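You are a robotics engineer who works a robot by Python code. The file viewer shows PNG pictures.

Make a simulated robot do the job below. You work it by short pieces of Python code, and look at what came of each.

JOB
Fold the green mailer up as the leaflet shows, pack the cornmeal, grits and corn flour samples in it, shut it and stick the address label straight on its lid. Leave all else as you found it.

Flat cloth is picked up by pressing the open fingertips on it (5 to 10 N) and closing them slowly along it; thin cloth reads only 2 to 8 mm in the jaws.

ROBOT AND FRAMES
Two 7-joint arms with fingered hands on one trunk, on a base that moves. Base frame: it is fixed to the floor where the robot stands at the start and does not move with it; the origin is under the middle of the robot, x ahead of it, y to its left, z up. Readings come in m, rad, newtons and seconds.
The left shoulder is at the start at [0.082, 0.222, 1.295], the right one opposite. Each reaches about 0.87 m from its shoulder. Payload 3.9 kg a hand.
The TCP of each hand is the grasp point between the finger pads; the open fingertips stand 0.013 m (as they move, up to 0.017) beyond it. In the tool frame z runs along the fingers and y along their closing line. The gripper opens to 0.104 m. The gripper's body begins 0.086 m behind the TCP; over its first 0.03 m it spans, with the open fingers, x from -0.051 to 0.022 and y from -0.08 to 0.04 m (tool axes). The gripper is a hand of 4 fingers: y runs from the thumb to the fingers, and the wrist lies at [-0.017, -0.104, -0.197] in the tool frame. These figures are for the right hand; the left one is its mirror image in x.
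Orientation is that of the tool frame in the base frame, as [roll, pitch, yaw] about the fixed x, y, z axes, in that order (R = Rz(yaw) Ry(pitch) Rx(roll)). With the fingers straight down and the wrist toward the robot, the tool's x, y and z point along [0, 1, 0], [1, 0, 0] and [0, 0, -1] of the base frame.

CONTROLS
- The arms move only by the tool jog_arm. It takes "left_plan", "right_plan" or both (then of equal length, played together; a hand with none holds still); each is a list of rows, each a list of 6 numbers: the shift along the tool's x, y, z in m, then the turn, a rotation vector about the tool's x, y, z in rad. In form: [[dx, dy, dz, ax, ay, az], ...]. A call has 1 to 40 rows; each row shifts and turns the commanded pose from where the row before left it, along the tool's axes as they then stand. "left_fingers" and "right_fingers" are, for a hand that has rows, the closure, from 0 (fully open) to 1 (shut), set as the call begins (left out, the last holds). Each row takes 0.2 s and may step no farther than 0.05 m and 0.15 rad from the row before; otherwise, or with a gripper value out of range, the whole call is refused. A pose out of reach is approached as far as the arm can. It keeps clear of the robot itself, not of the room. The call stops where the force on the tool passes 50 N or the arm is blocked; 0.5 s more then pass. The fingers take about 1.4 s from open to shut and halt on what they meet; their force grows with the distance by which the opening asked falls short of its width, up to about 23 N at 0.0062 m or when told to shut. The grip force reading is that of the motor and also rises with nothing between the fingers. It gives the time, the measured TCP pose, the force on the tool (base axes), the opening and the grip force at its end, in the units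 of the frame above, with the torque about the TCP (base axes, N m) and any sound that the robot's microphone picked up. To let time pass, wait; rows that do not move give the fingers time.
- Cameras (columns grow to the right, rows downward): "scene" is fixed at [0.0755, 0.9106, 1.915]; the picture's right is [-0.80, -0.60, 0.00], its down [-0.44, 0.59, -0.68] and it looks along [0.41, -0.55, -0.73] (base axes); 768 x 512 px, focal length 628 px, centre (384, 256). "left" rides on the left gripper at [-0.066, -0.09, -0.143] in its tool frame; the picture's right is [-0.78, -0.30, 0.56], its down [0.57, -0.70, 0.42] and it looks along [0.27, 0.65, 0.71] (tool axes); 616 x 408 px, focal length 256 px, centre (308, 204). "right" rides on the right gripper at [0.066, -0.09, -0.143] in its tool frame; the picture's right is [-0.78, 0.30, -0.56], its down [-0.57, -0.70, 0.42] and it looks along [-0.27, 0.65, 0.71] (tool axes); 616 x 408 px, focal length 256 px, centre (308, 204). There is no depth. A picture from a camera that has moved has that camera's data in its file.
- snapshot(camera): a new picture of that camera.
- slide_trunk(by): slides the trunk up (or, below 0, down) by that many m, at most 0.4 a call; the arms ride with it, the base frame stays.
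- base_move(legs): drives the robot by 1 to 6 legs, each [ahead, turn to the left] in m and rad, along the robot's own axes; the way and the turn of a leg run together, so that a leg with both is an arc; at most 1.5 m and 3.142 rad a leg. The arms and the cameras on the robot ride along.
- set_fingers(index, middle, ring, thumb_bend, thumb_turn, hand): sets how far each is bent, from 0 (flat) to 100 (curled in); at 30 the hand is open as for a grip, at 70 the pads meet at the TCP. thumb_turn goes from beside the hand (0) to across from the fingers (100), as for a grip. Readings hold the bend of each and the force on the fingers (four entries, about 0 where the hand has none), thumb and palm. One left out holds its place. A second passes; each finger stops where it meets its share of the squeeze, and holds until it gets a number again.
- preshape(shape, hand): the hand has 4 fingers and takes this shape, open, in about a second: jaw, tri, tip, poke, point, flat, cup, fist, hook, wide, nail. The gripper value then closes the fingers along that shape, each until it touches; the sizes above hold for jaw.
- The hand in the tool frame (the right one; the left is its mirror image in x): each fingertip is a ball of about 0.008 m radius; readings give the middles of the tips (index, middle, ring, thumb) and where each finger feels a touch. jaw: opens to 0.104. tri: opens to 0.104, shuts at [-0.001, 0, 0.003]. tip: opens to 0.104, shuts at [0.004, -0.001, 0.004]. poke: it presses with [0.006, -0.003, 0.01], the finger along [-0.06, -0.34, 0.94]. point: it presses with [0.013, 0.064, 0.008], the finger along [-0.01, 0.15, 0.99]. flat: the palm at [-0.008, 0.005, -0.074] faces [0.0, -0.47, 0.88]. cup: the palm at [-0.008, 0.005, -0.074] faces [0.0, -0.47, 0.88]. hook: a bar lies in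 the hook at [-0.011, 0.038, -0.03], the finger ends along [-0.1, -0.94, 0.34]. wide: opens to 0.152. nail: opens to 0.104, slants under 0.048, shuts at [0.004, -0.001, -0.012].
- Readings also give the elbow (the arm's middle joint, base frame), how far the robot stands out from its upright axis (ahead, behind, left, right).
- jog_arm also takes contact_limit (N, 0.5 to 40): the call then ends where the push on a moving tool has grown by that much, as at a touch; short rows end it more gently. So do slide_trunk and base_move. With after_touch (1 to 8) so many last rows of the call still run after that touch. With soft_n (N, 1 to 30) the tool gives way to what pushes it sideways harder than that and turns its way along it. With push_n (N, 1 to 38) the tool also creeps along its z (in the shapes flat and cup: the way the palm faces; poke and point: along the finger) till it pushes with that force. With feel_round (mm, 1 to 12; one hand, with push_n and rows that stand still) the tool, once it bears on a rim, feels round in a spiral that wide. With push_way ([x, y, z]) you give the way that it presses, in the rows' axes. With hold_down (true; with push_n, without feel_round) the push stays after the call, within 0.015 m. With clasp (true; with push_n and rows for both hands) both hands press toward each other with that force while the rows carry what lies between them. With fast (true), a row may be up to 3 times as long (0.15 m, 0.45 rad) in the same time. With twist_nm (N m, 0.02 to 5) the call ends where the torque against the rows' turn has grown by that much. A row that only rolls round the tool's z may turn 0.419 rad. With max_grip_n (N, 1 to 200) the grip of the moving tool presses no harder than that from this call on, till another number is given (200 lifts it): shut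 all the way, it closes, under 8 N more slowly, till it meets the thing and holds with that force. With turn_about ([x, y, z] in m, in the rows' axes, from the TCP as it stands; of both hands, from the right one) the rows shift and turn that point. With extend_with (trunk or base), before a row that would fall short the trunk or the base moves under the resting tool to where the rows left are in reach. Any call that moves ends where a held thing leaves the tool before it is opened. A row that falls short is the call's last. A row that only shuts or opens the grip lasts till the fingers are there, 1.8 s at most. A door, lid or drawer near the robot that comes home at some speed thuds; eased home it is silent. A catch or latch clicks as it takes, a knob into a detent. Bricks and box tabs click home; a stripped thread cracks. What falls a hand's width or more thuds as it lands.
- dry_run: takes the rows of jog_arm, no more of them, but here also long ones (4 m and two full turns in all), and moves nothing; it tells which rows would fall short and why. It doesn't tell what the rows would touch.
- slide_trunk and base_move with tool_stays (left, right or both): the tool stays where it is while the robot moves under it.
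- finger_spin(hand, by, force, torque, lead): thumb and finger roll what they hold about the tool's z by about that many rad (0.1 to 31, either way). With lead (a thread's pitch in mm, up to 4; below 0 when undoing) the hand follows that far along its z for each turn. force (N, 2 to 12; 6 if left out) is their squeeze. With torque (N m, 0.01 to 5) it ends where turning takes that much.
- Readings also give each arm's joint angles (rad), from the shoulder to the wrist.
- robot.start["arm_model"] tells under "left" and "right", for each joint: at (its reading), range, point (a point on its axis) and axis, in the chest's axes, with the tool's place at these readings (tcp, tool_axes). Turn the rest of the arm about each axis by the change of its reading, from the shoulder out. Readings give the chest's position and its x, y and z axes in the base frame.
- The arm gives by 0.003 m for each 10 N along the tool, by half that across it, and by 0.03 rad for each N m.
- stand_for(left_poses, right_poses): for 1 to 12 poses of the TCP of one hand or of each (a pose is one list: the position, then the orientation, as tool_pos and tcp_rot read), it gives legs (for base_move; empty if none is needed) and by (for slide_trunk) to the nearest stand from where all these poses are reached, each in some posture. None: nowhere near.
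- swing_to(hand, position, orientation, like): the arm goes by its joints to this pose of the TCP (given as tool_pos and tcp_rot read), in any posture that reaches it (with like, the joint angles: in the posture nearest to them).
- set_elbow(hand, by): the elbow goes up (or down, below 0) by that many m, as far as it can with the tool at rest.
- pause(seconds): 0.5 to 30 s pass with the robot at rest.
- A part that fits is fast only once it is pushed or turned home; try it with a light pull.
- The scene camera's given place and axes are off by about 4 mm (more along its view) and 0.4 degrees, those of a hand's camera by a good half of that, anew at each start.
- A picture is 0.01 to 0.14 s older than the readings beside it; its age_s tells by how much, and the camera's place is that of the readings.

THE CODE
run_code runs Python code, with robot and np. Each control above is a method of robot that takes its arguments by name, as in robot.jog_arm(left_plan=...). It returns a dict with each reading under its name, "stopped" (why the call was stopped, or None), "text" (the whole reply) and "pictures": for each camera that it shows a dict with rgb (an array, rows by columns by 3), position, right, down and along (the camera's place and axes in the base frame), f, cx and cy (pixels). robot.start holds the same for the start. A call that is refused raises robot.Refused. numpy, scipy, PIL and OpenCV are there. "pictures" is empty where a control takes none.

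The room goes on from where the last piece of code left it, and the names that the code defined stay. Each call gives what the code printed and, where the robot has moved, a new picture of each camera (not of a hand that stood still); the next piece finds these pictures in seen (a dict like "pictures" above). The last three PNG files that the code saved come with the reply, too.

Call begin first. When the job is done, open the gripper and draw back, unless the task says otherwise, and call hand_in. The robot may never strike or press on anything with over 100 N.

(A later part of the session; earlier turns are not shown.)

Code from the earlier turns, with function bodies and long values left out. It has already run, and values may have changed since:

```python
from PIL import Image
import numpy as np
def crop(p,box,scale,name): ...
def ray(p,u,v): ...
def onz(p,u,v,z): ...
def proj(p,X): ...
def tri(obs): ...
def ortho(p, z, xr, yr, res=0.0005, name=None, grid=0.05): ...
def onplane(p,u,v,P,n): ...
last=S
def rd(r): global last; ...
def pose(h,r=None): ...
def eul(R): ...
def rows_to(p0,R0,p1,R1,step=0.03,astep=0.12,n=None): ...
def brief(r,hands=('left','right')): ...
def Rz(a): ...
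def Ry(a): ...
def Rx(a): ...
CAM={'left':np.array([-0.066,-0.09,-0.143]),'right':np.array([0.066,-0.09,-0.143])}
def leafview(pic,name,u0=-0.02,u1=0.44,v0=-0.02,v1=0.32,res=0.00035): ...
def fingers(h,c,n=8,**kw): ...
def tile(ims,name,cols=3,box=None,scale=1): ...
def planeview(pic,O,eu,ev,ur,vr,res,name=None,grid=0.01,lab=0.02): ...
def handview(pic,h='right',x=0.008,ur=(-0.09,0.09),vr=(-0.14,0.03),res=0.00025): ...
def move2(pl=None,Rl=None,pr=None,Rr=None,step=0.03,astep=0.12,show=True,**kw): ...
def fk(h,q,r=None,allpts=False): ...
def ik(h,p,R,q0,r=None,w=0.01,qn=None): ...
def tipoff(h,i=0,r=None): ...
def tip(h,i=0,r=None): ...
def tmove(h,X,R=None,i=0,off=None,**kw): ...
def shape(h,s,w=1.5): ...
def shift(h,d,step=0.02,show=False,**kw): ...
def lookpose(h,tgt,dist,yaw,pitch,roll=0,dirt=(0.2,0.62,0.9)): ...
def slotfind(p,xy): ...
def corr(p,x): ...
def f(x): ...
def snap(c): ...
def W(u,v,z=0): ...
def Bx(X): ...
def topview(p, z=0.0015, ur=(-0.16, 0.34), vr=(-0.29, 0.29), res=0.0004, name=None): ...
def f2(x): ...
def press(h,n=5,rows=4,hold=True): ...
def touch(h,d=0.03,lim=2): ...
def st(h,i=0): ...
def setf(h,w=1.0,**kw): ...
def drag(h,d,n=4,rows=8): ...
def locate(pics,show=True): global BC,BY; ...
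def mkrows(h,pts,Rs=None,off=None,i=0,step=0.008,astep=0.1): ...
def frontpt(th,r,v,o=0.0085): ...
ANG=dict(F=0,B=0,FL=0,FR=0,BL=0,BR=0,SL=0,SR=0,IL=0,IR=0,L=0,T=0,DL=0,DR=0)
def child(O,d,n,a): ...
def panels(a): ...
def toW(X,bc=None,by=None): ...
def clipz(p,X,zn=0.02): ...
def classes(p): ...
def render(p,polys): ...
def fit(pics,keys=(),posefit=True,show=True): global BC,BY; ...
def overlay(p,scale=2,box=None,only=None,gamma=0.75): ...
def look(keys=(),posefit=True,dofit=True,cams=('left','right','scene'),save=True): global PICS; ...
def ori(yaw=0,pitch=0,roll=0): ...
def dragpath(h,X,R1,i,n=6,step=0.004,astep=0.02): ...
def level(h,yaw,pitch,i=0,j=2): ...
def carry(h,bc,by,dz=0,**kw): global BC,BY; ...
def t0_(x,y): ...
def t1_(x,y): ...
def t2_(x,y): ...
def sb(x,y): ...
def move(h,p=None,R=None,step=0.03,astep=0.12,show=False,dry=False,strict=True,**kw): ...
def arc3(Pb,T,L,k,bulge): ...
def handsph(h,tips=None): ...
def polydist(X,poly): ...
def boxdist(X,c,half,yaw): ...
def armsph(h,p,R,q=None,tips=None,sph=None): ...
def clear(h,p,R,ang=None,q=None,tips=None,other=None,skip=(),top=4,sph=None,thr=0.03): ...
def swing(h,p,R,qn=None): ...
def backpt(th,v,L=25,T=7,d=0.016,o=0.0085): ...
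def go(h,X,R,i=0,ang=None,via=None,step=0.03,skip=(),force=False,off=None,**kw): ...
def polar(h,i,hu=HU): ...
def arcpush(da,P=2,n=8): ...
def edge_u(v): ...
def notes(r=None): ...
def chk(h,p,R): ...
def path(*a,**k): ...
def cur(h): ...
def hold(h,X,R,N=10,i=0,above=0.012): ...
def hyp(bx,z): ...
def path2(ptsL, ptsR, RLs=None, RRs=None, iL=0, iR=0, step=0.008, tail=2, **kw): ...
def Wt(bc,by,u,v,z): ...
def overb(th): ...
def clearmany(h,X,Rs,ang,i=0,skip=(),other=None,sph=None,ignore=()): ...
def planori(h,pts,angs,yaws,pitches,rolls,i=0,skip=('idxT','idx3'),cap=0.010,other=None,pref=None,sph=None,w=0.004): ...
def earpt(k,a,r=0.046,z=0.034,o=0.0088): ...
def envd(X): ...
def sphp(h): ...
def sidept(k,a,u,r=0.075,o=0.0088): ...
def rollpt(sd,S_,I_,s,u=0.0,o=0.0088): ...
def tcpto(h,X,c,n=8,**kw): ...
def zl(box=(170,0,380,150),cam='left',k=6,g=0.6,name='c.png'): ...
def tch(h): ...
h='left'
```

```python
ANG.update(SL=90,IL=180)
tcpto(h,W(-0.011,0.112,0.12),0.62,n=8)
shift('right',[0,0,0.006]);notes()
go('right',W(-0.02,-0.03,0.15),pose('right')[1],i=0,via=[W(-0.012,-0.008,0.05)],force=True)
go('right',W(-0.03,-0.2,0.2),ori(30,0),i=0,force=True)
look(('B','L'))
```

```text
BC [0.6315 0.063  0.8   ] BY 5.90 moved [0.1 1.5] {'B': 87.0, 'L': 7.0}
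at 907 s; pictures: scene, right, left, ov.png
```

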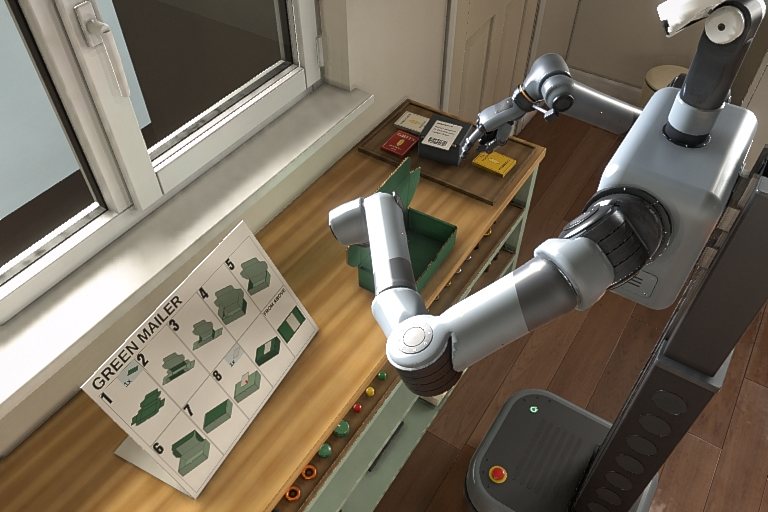

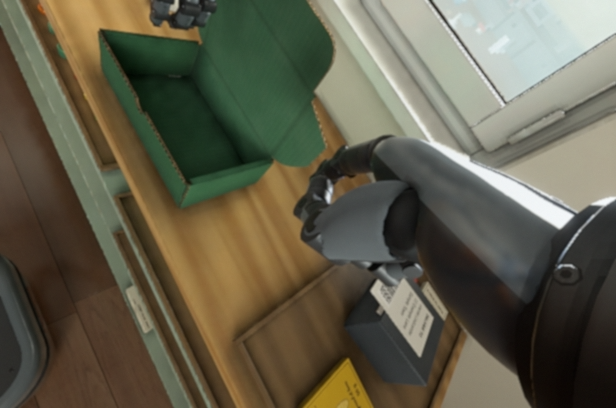

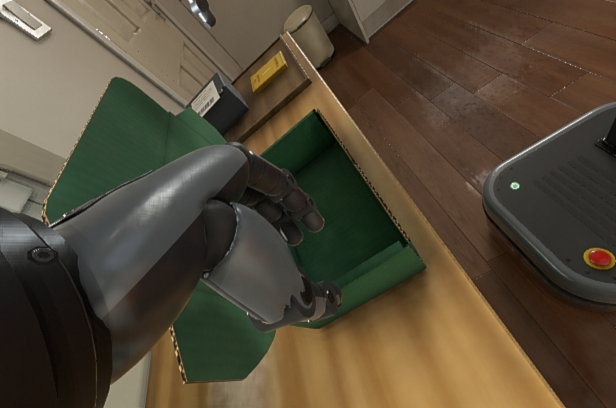

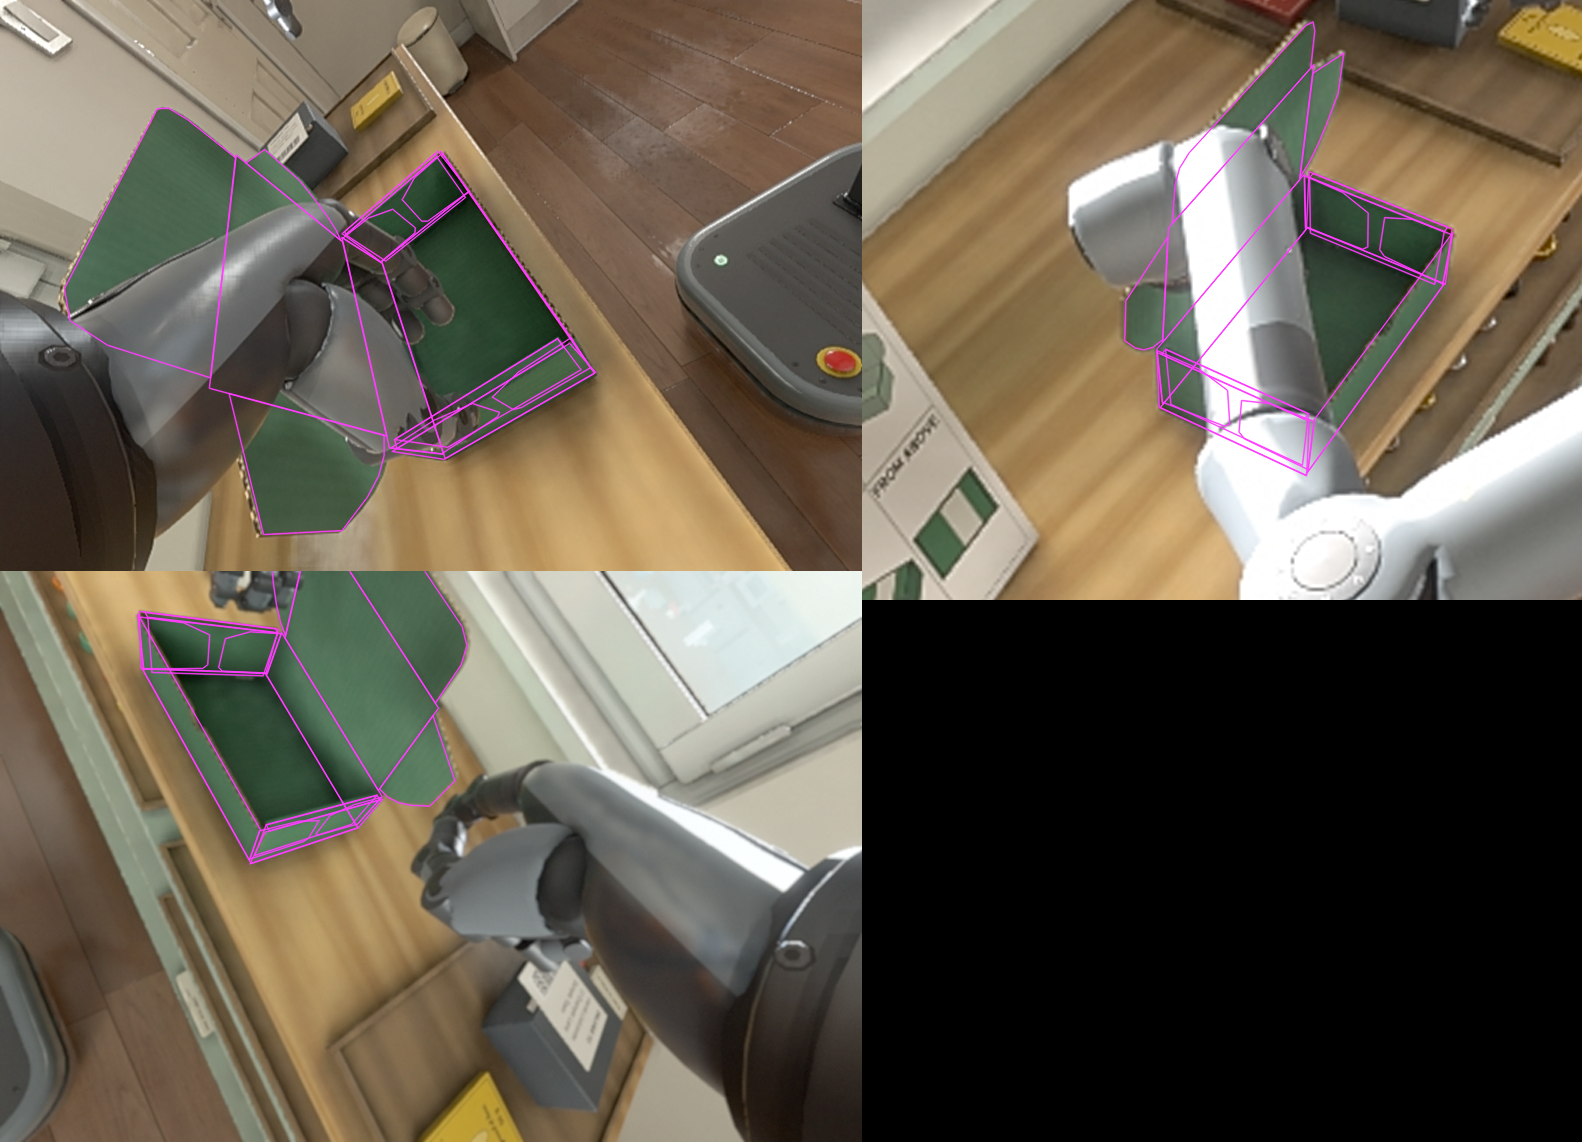

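```python
def zc(P,box,k=8,g=0.55):
    im=Image.fromarray(P['rgb']).crop(box);im=im.resize((im.width*k,im.height*k),Image.BICUBIC)
    a=np.array(im).astype(float);a=255*(a/255)**g;return a.astype(np.uint8)
a=zc(PICS['right'],(90,20,220,110));b=zc(PICS['left'],(240,100,370,190))
Image.fromarray(np.vstack([a,b])).save('c.png')
```

```text
at 907 s; pictures: c.png
```

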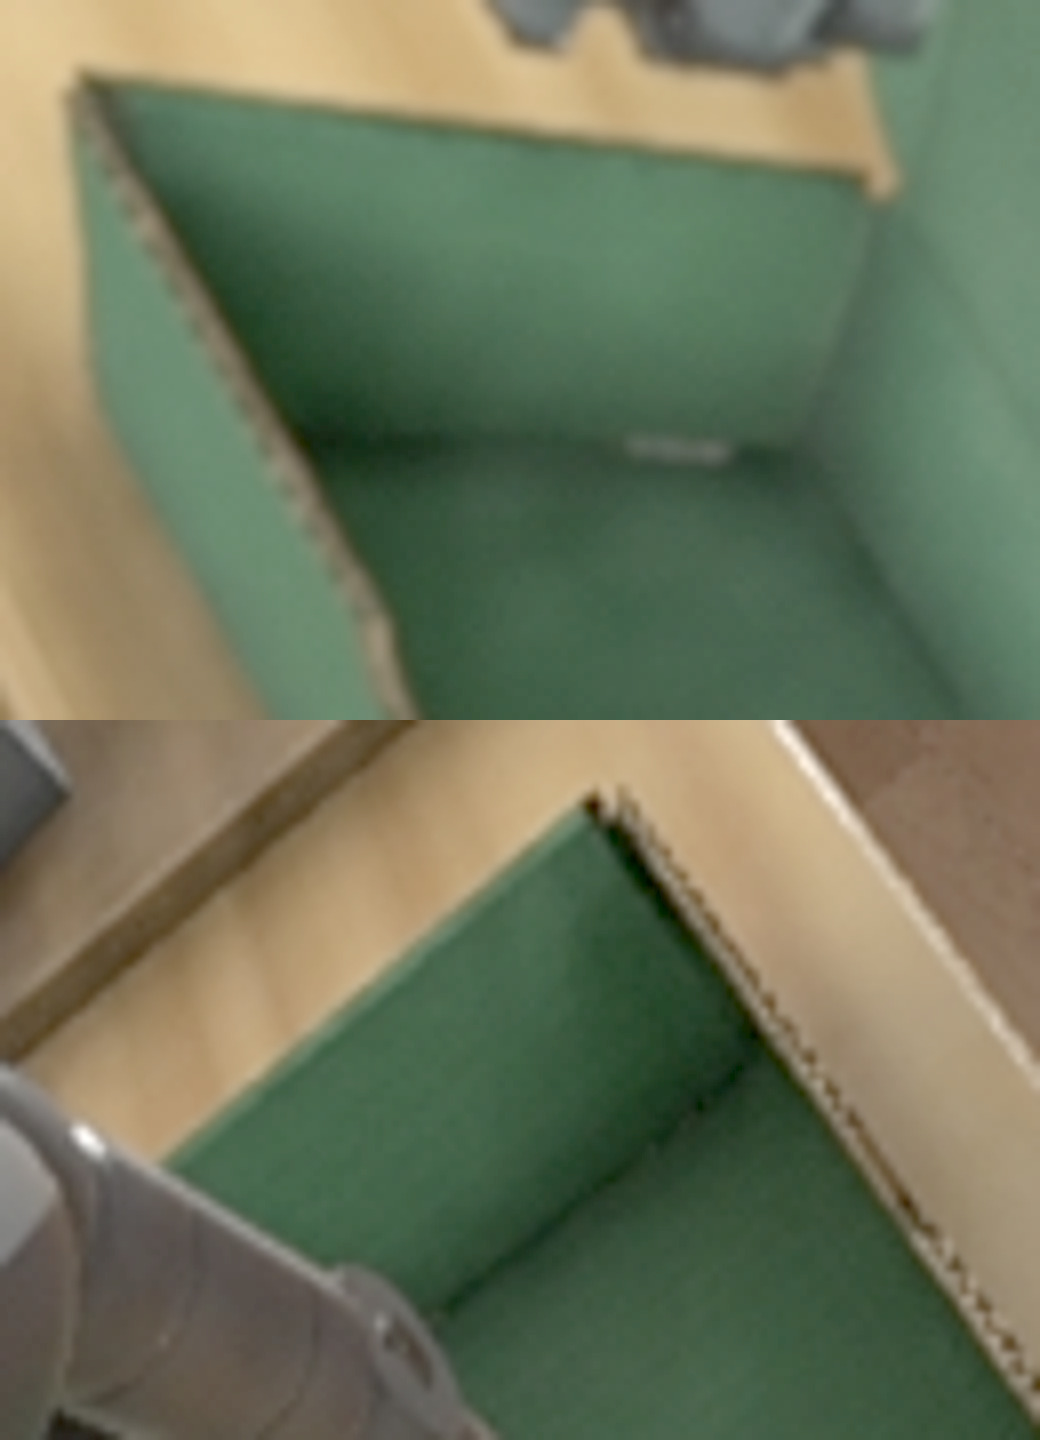

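```python
go('left',W(-0.03,0.2,0.2),ori(-60,0),i=1,force=True)
go('right',W(-0.012,0.02,0.04),ori(62,10),i=0,via=[W(-0.02,-0.01,0.16)],force=True)
P1=snap('right')
go('right',W(-0.012,0.05,0.03),ori(62,0),i=0,force=True)
P2=snap('right')
Image.fromarray(np.vstack([zc(P1,(240,10,460,140),6,0.5),zc(P2,(240,10,460,140),6,0.5)])).save('c.png')
```

```text
at 913 s; pictures: scene, right, left, c.png
```

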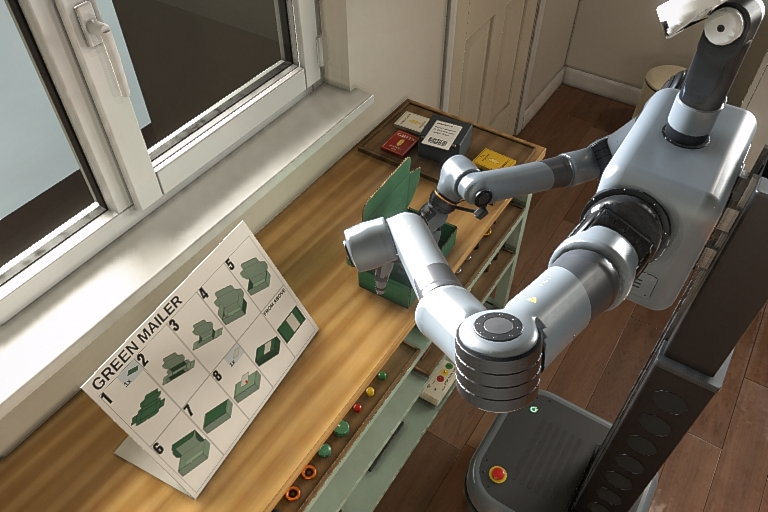

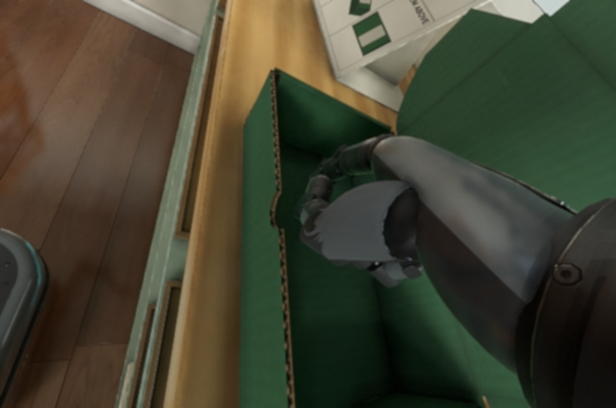

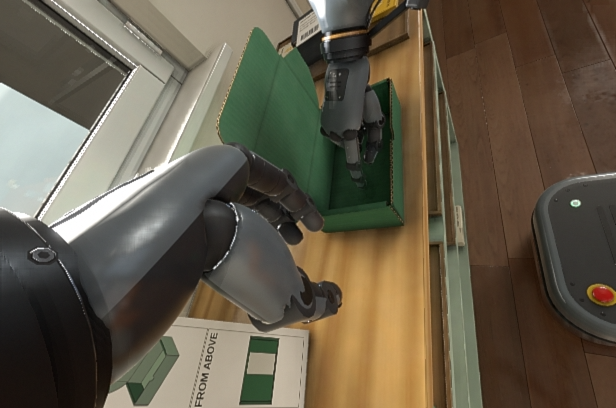

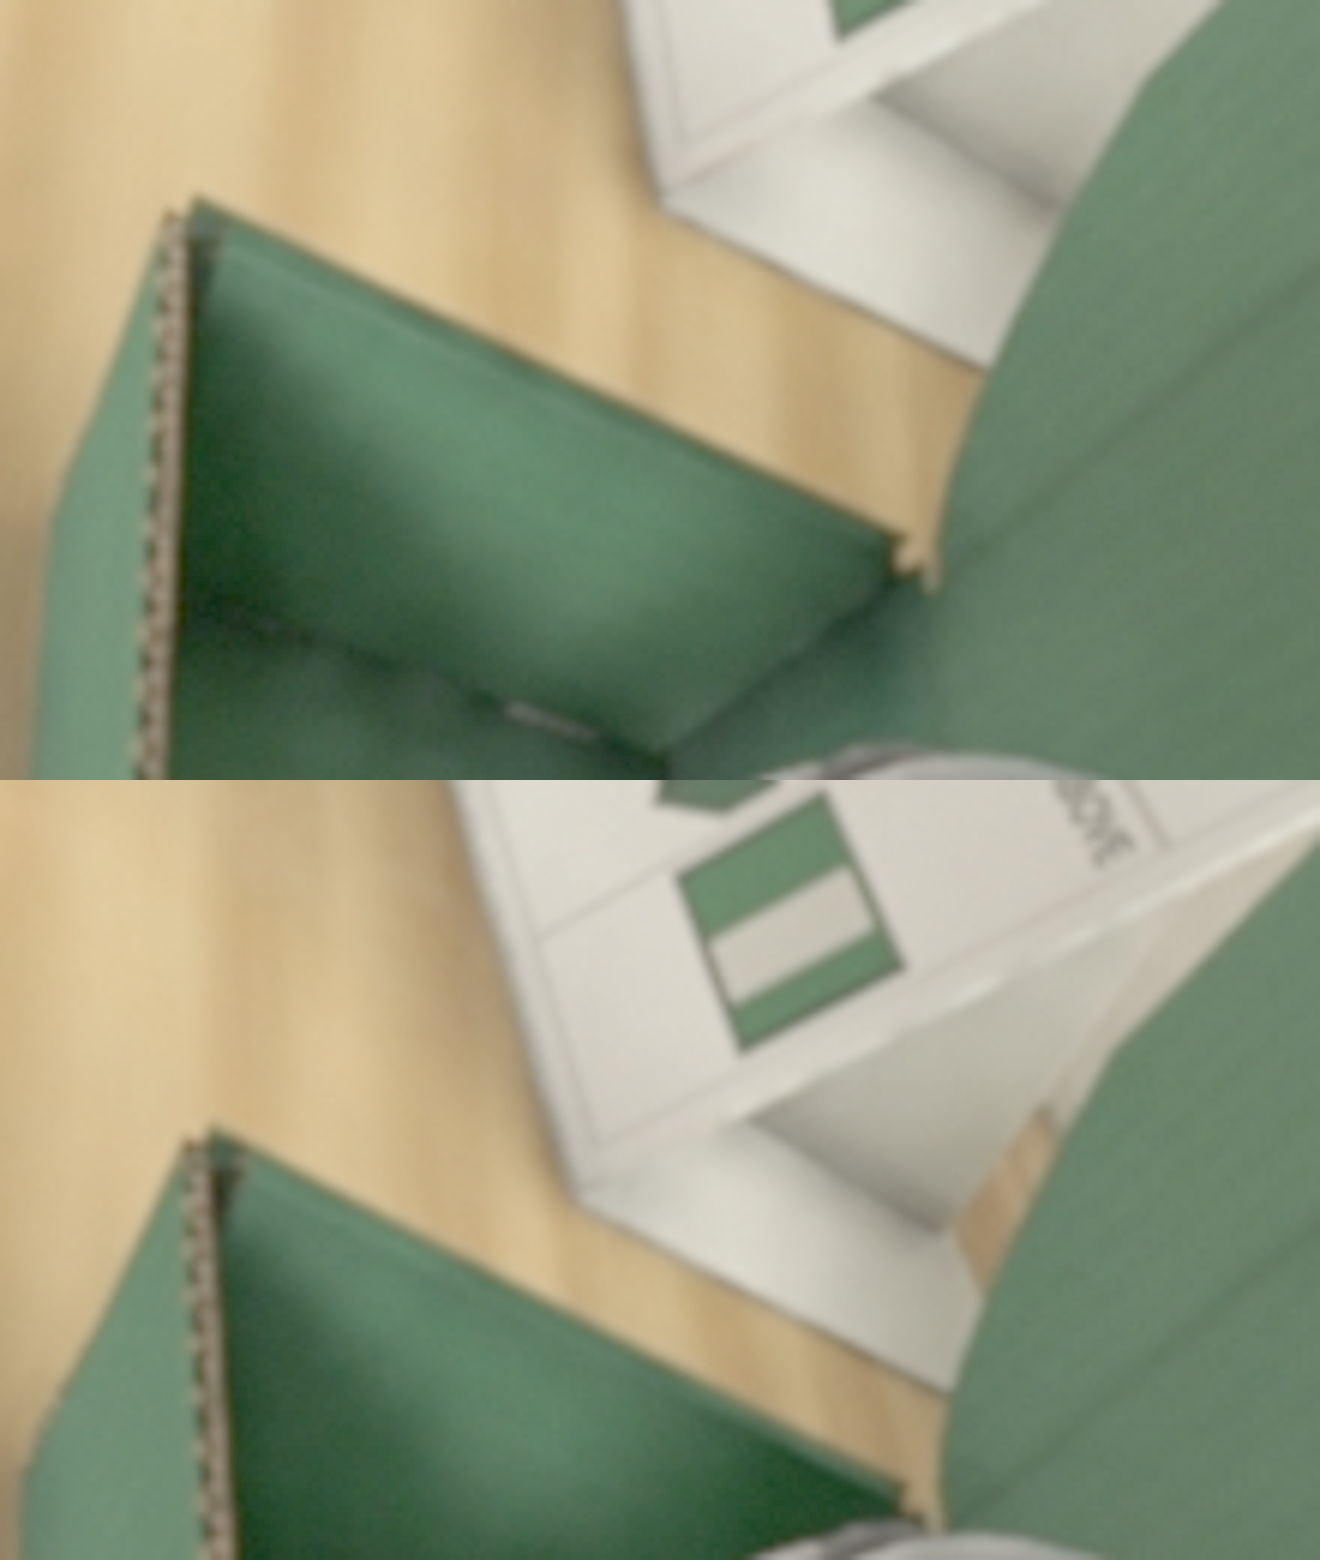

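```python
go('right',W(-0.03,-0.25,0.2),ori(30,0),i=0,via=[W(-0.02,0.03,0.16)],force=True)
tg=W(0.02,0.108,0.002);sph=handsph('left');q0=np.array(last['left_joint angles'])
for yaw in (20,35,50,65):
  for pitch in (-10,0,15):
    for dist in (0.2,0.23):
        p,R=lookpose('left',tg,dist,yaw,pitch);q,e1,e2=ik('left',p,R,q0)
        print(yaw,pitch,dist,np.round(Bx(p),3),np.round(Bx(p+R@CAM['left']),3),round(e1,3),round(e2,3),clear('left',p,R,None,q,other=cur('right'),sph=sph,thr=0.012))
```

```text
20 -10 0.2 [-0.038  0.195  0.017] [-0.122  0.095  0.142] 0.002 0.023 table-thT:0
20 -10 0.23 [-0.059  0.193  0.038] [-0.143  0.093  0.163] 0.002 0.025 
20 0 0.2 [-0.035  0.196  0.021] [-0.097  0.104  0.164] 0.0 0.0 table-idxT:9
20 0 0.23 [-0.053  0.196  0.045] [-0.115  0.103  0.188] 0.0 0.0 
20 15 0.2 [-0.03   0.198  0.026] [-0.054  0.119  0.187] 0.0 0.0 table-idxT:7
20 15 0.23 [-0.041  0.2    0.054] [-0.065  0.121  0.215] 0.0 0.0 
35 -10 0.2 [-0.059  0.177  0.017] [-0.114  0.058  0.142] 0.0 0.001 table-thT:0
35 -10 0.23 [-0.079  0.17   0.038] [-0.134  0.051  0.163] 0.0 0.001 
35 0 0.2 [-0.056  0.179  0.021] [-0.092  0.073  0.164] 0.0 0.0 table-idxT:9
35 0 0.23 [-0.073  0.174  0.045] [-0.109  0.068  0.188] 0.0 0.001 
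35 15 0.2 [-0.052  0.182  0.026] [-0.055  0.1    0.187] 0.0 0.0 table-idxT:7
35 15 0.23 [-0.063  0.181  0.054] [-0.066  0.098  0.215] 0.0 0.0 
50 -10 0.2 [-0.074  0.155  0.017] [-0.096  0.025  0.142] 0.0 0.0 table-thT:0
50 -10 0.23 [-0.091  0.142  0.038] [-0.114  0.013  0.163] 0.0 0.0 
50 0 0.2 [-0.072  0.157  0.021] [-0.079  0.046  0.164] 0.0 0.0 table-idxT:9
50 0 0.23 [-0.087  0.148  0.045] [-0.094  0.036  0.188] 0.0 0.0 
50 15 0.2 [-0.068  0.161  0.026] [-0.05   0.081  0.187] 0.0 0.0 table-idxT:7
50 15 0.23 [-0.079  0.157  0.054] [-0.06   0.077  0.215] 0.0 0.0 
65 -10 0.2 [-0.083  0.129  0.017] [-0.071 -0.002  0.142] 0.0 0.0 table-thT:0
65 -10 0.23 [-0.096  0.112  0.038] [-0.085 -0.018  0.163] 0.0 0.0 SL-idxT:12
65 0 0.2 [-0.082  0.132  0.021] [-0.06   0.022  0.164] 0.0 0.0 table-idxT:9 F-th1:12
65 0 0.23 [-0.094  0.119  0.045] [-0.072  0.009  0.188] 0.0 0.0 
65 15 0.2 [-0.079  0.137  0.026] [-0.04   0.064  0.187] 0.0 0.0 table-idxT:7 F-th2:10 FL-th2:11
65 15 0.23 [-0.088  0.13   0.054] [-0.05   0.057  0.215] 0.0 0.0
at 916 s; pictures: scene, right
```

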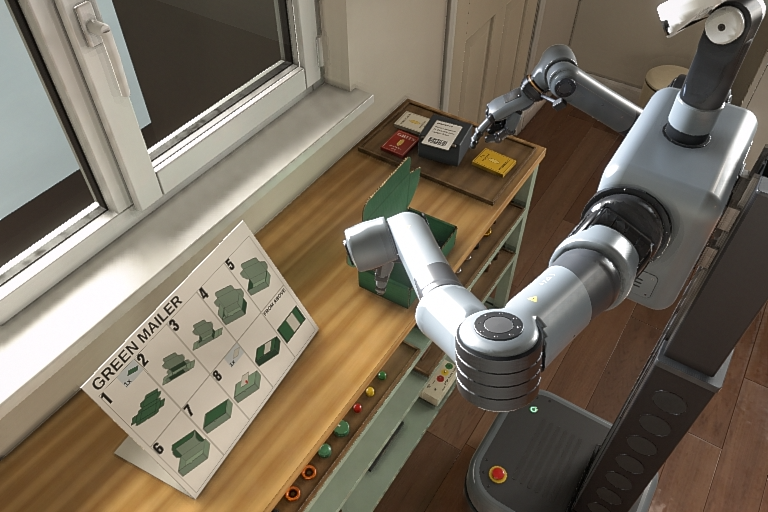

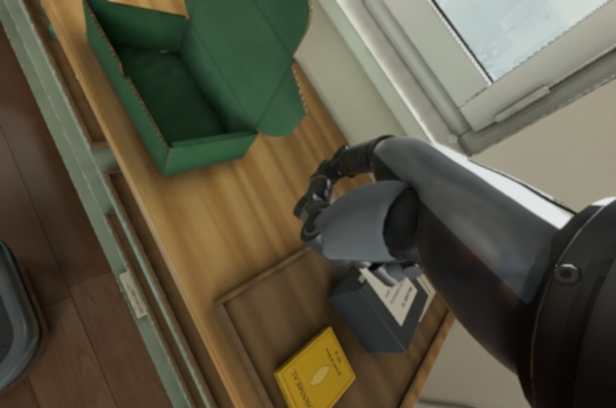

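```python
P0=snap('right')
def gop(h,p,R,via=(),**kw):
    return go(h,p,R,off=[0,0,0],via=list(via),**kw)
p,R=lookpose('left',tg,0.23,68,-3)
gop('left',W(-0.1,0.15,0.2),ori(0,0),force=True)
gop('left',p,R,via=[p+[0,0,0.1]])
P1=snap('left')
gop('left',p+W(0.002,0.004,0.012)-W(0,0,0),R)
P2=snap('left')
def zat(P,X,w=110,hh=70,k=6,g=0.5):
    u,v=np.array(proj(P,np.array(X))).ravel()[:2];u=int(u);v=int(v)
    return zc(P,(u-w,v-hh,u+w,v+hh),k,g)
Image.fromarray(np.vstack([zat(P1,W(0,0.108,0.01),80,45,8),zat(P2,W(0,0.108,0.01),80,45,8)])).save('c.png')
Image.fromarray(zat(P0,W(0,0.108,0.01),60,40,10)).save('d.png')
```

```text
warn s=0.67  0.004 0.018
  warn s=0.83  0.006 0.025
!! left err 0.0275 0.333
   >> left hand out of reach, approached as far as the arm can: row 7 (row 7: the arm would meet the robot's body; short by 0.008 m and 0.105 rad)
Traceback (most recent call last):
  File "code107", line 5, in <module>
    gop('left',W(-0.1,0.15,0.2),ori(0,0),force=True)
    ~~~^^^^^^^^^^^^^^^^^^^^^^^^^^^^^^^^^^^^^^^^^^^^^
  File "code107", line 3, in gop
    return go(h,p,R,off=[0,0,0],via=list(via),**kw)
  File "code41", line 16, in go
    r=move(h,p,R,step=step,**kw)
  File "code38", line 26, in move
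    if not dry and not chk(h,p,R) and strict and 'contact_limit' not in kw: raise RuntimeError('move fell short')
                                                                            ^^^^^^^^^^^^^^^^^^^^^^^^^^^^^^^^^^^^^
RuntimeError: move fell short
at 921 s; pictures: scene, left
```

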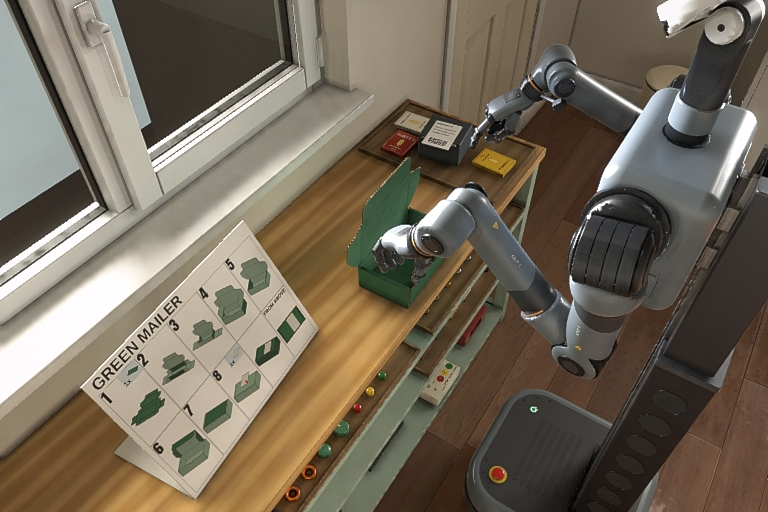

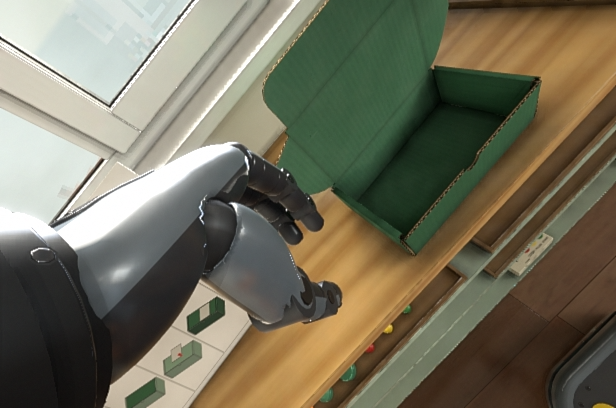

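```python
def zat(P,X,w=110,hh=70,k=6,g=0.5):
    u,v=np.array(proj(P,np.array(X))).ravel()[:2];u=int(u);v=int(v)
    return zc(P,(u-w,v-hh,u+w,v+hh),k,g)
Image.fromarray(zat(P0,W(0,0.108,0.01),60,40,10)).save('d.png')
gop('left',W(-0.02,0.25,0.17),ori(-55,-5),force=True)
go('right',W(-0.012,0.02,0.04),ori(62,10),i=0,via=[W(-0.02,-0.01,0.16)],force=True)
S=[]
for k,(du,dv,dz,yw,pt) in enumerate(((0,0,-0.015,62,10),(0.002,0.012,-0.015,66,14),(0.002,-0.01,-0.012,70,6))):
    go('right',W(-0.012+du,0.02+dv,0.04+dz),ori(yw,pt),i=0,force=True)
    S.append(snap('right'))
Image.fromarray(np.vstack([zat(s,W(0,0.108,0.01),80,32,8) for s in S])).save('c.png')
```

```text
at 929 s; pictures: scene, right, left, d.png, c.png
```

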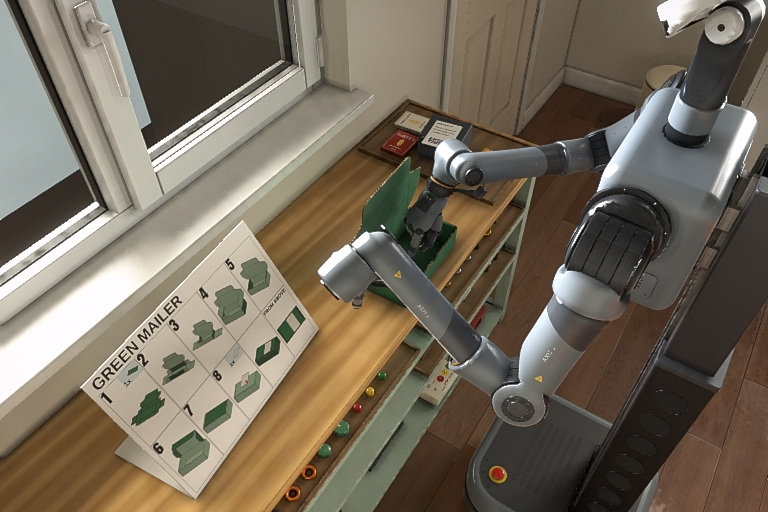

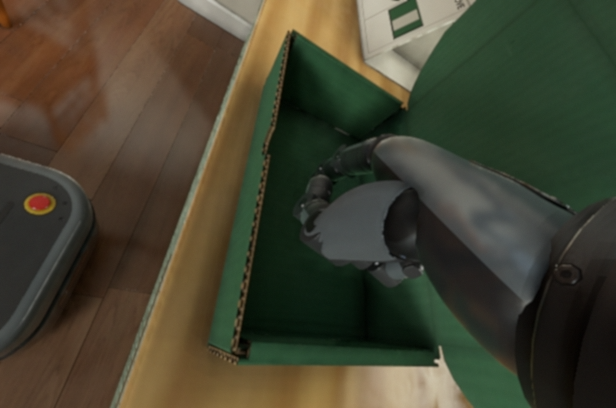

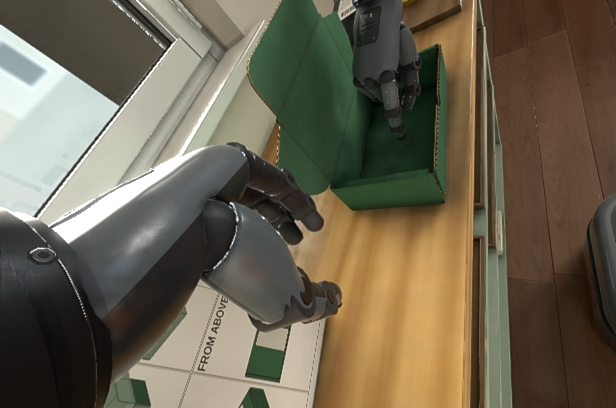

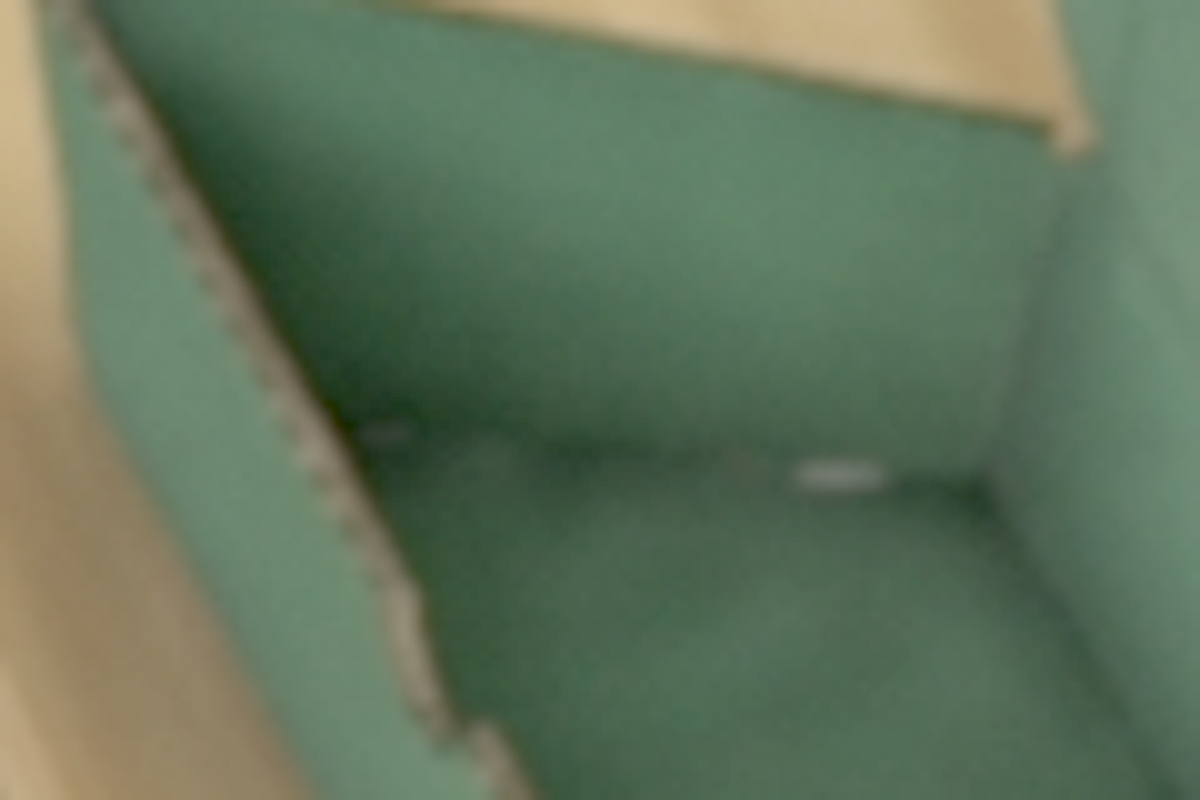

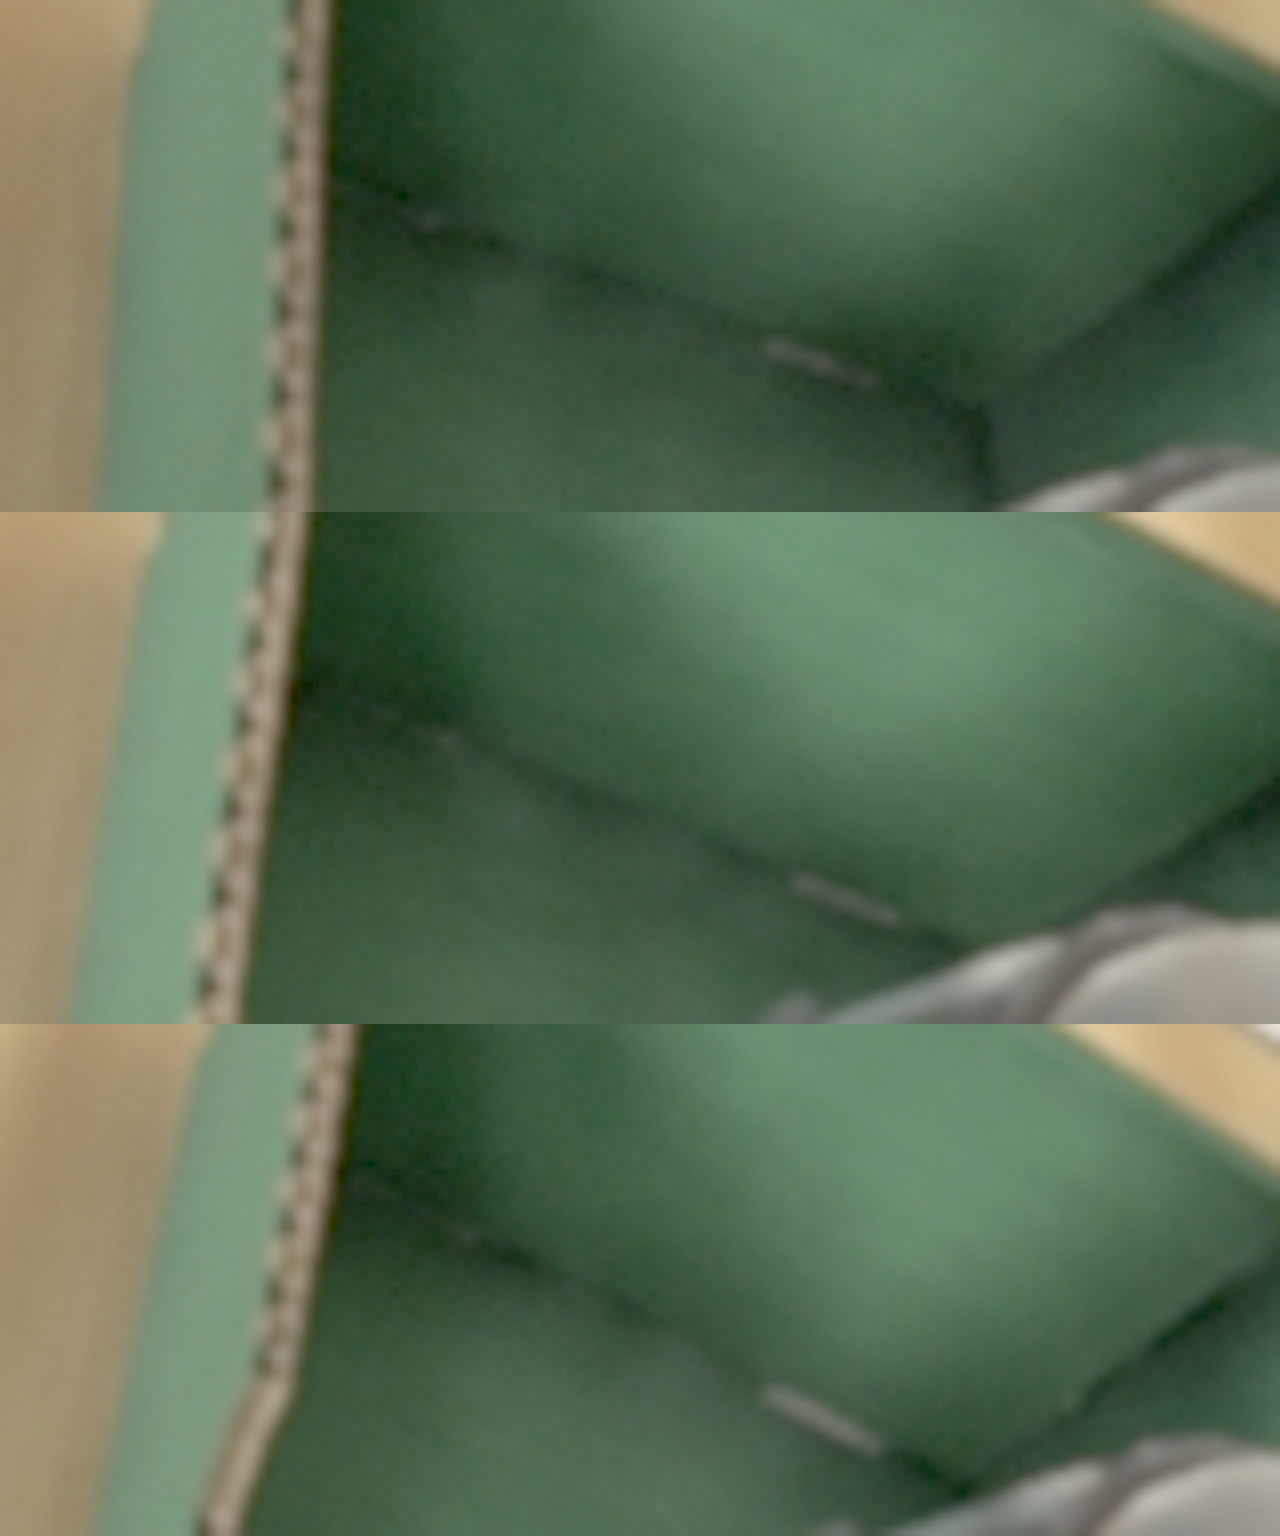

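```python
from scipy.ndimage import map_coordinates
def tabw(P,u0,sv=1):
    lin=(P['rgb'].astype(float)/255)**2.2
    us=np.linspace(u0-0.008,u0+0.008,25);ts=np.linspace(-0.012,0.012,49)
    prof=[]
    for t in ts:
        X=np.array([W(u,sv*(0.109+min(t,0)),0.002+max(t,0)) for u in us])
        uv=np.array([np.array(proj(P,x)).ravel()[:2] for x in X])
        prof.append([map_coordinates(lin[...,c],[uv[:,1],uv[:,0]],order=1).mean() for c in range(3)])
    prof=np.array(prof);k=np.median(prof[:,0]/prof[:,1])
    ex=(prof[:,0]-k*prof[:,1])
    return round(float(np.clip(ex,0,None).sum()*0.5/prof[:,1].mean()),2),round(float(prof[:,1].mean()),4)
for s in S+[P0]: print([tabw(s,u) for u in (-0.034,0,0.034)])
```

```text
[(2.17, 0.0019), (0.39, 0.0047), (1.8, 0.0032)]
[(0.65, 0.0017), (0.43, 0.0073), (1.38, 0.0072)]
[(0.18, 0.0015), (0.61, 0.0077), (4.2, 0.0134)]
[(1.02, 0.0086), (0.35, 0.0079), (3.08, 0.0158)]
at 929 s; pictures: none, as the robot has not moved
```

```python
go('right',W(-0.012,-0.015,0.035),ori(62,18),i=0,force=True)
gop('left',W(-0.004,0.1135,0.02),ori(-90,0),via=[W(-0.006,0.1135,0.13)],force=True)
tcpto('left',W(-0.004,0.1135,0.018),1.0,n=8);tch('left');st('left');print(last['left_finger_gap'])
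rd(robot.pause(seconds=1));notes()
print('open')
tcpto('left',W(-0.004,0.1135,0.018),0.9,n=4);print(last['left_finger_gap'])
tcpto('left',W(-0.004,0.1135,0.018),0.7,n=4);st('left')
tcpto('left',W(-0.004,0.1135,0.13),0.62,n=8)
gop('left',W(-0.02,0.25,0.17),ori(-55,-5),force=True)
go('right',W(-0.01,0.01,0.028),ori(70,6),i=0,force=True)
s=snap('right');Image.fromarray(zat(s,W(0,0.108,0.01),80,45,8)).save('c.png');print([tabw(s,u) for u in (-0.034,0,0.034)])
```

```text
touch 0 [-0.011   0.1108  0.0165] tip [-0.0101  0.1059  0.0156] 12.8
 touch 1 [0.0082 0.112  0.0165] tip [0.0081 0.1063 0.0163] 6.6
 touch 2 [0.0271 0.1122 0.0197] tip [0.027  0.1081 0.0201] 3.3
 touch 3 [-0.0033  0.1217  0.0182] tip [-0.003   0.1265  0.0175] 22.2
l tip [-0.0101  0.1059  0.0156] F [-0.93, -0.66, 2.6] ff [12.8, 6.6, 3.3, 0.1, 22.2, 0.1] None
0.0042
open
0.0108
l tip [-0.0124  0.0904  0.0145] F [0.04, 0.12, 0.0] ff [0.0, 0.0, 0.0, 0.0, 0.1, 0.0] None
[(1.31, 0.0255), (0.18, 0.0064), (1.73, 0.0067)]
at 947 s; pictures: scene, c.png
```

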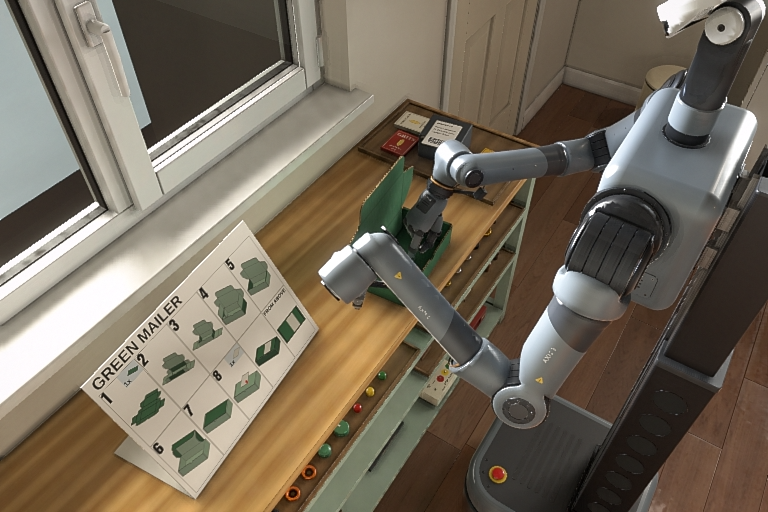

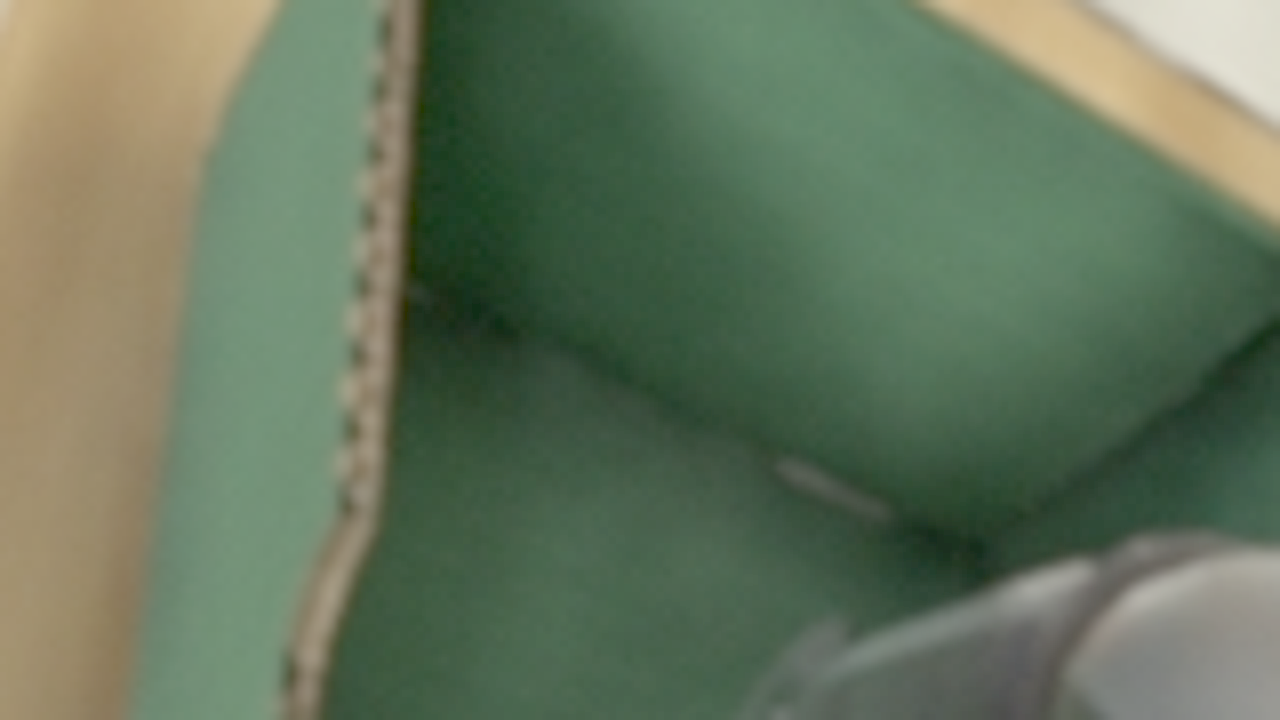

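```python
shift('right',[0,0,0.13])
go('right',W(-0.03,-0.25,0.2),ori(30,0),i=0,force=True)
look(('B','L'));look(('B','L'))
```

```text
BC [0.6385 0.066  0.8   ] BY 8.70 moved [7.3 2.3] {'B': 87.0, 'L': 6.0}
BC [0.6385 0.066  0.8   ] BY 8.70 moved [0. 0.] {'B': 87.0, 'L': 6.0}
at 951 s; pictures: scene, right, ov.png
```

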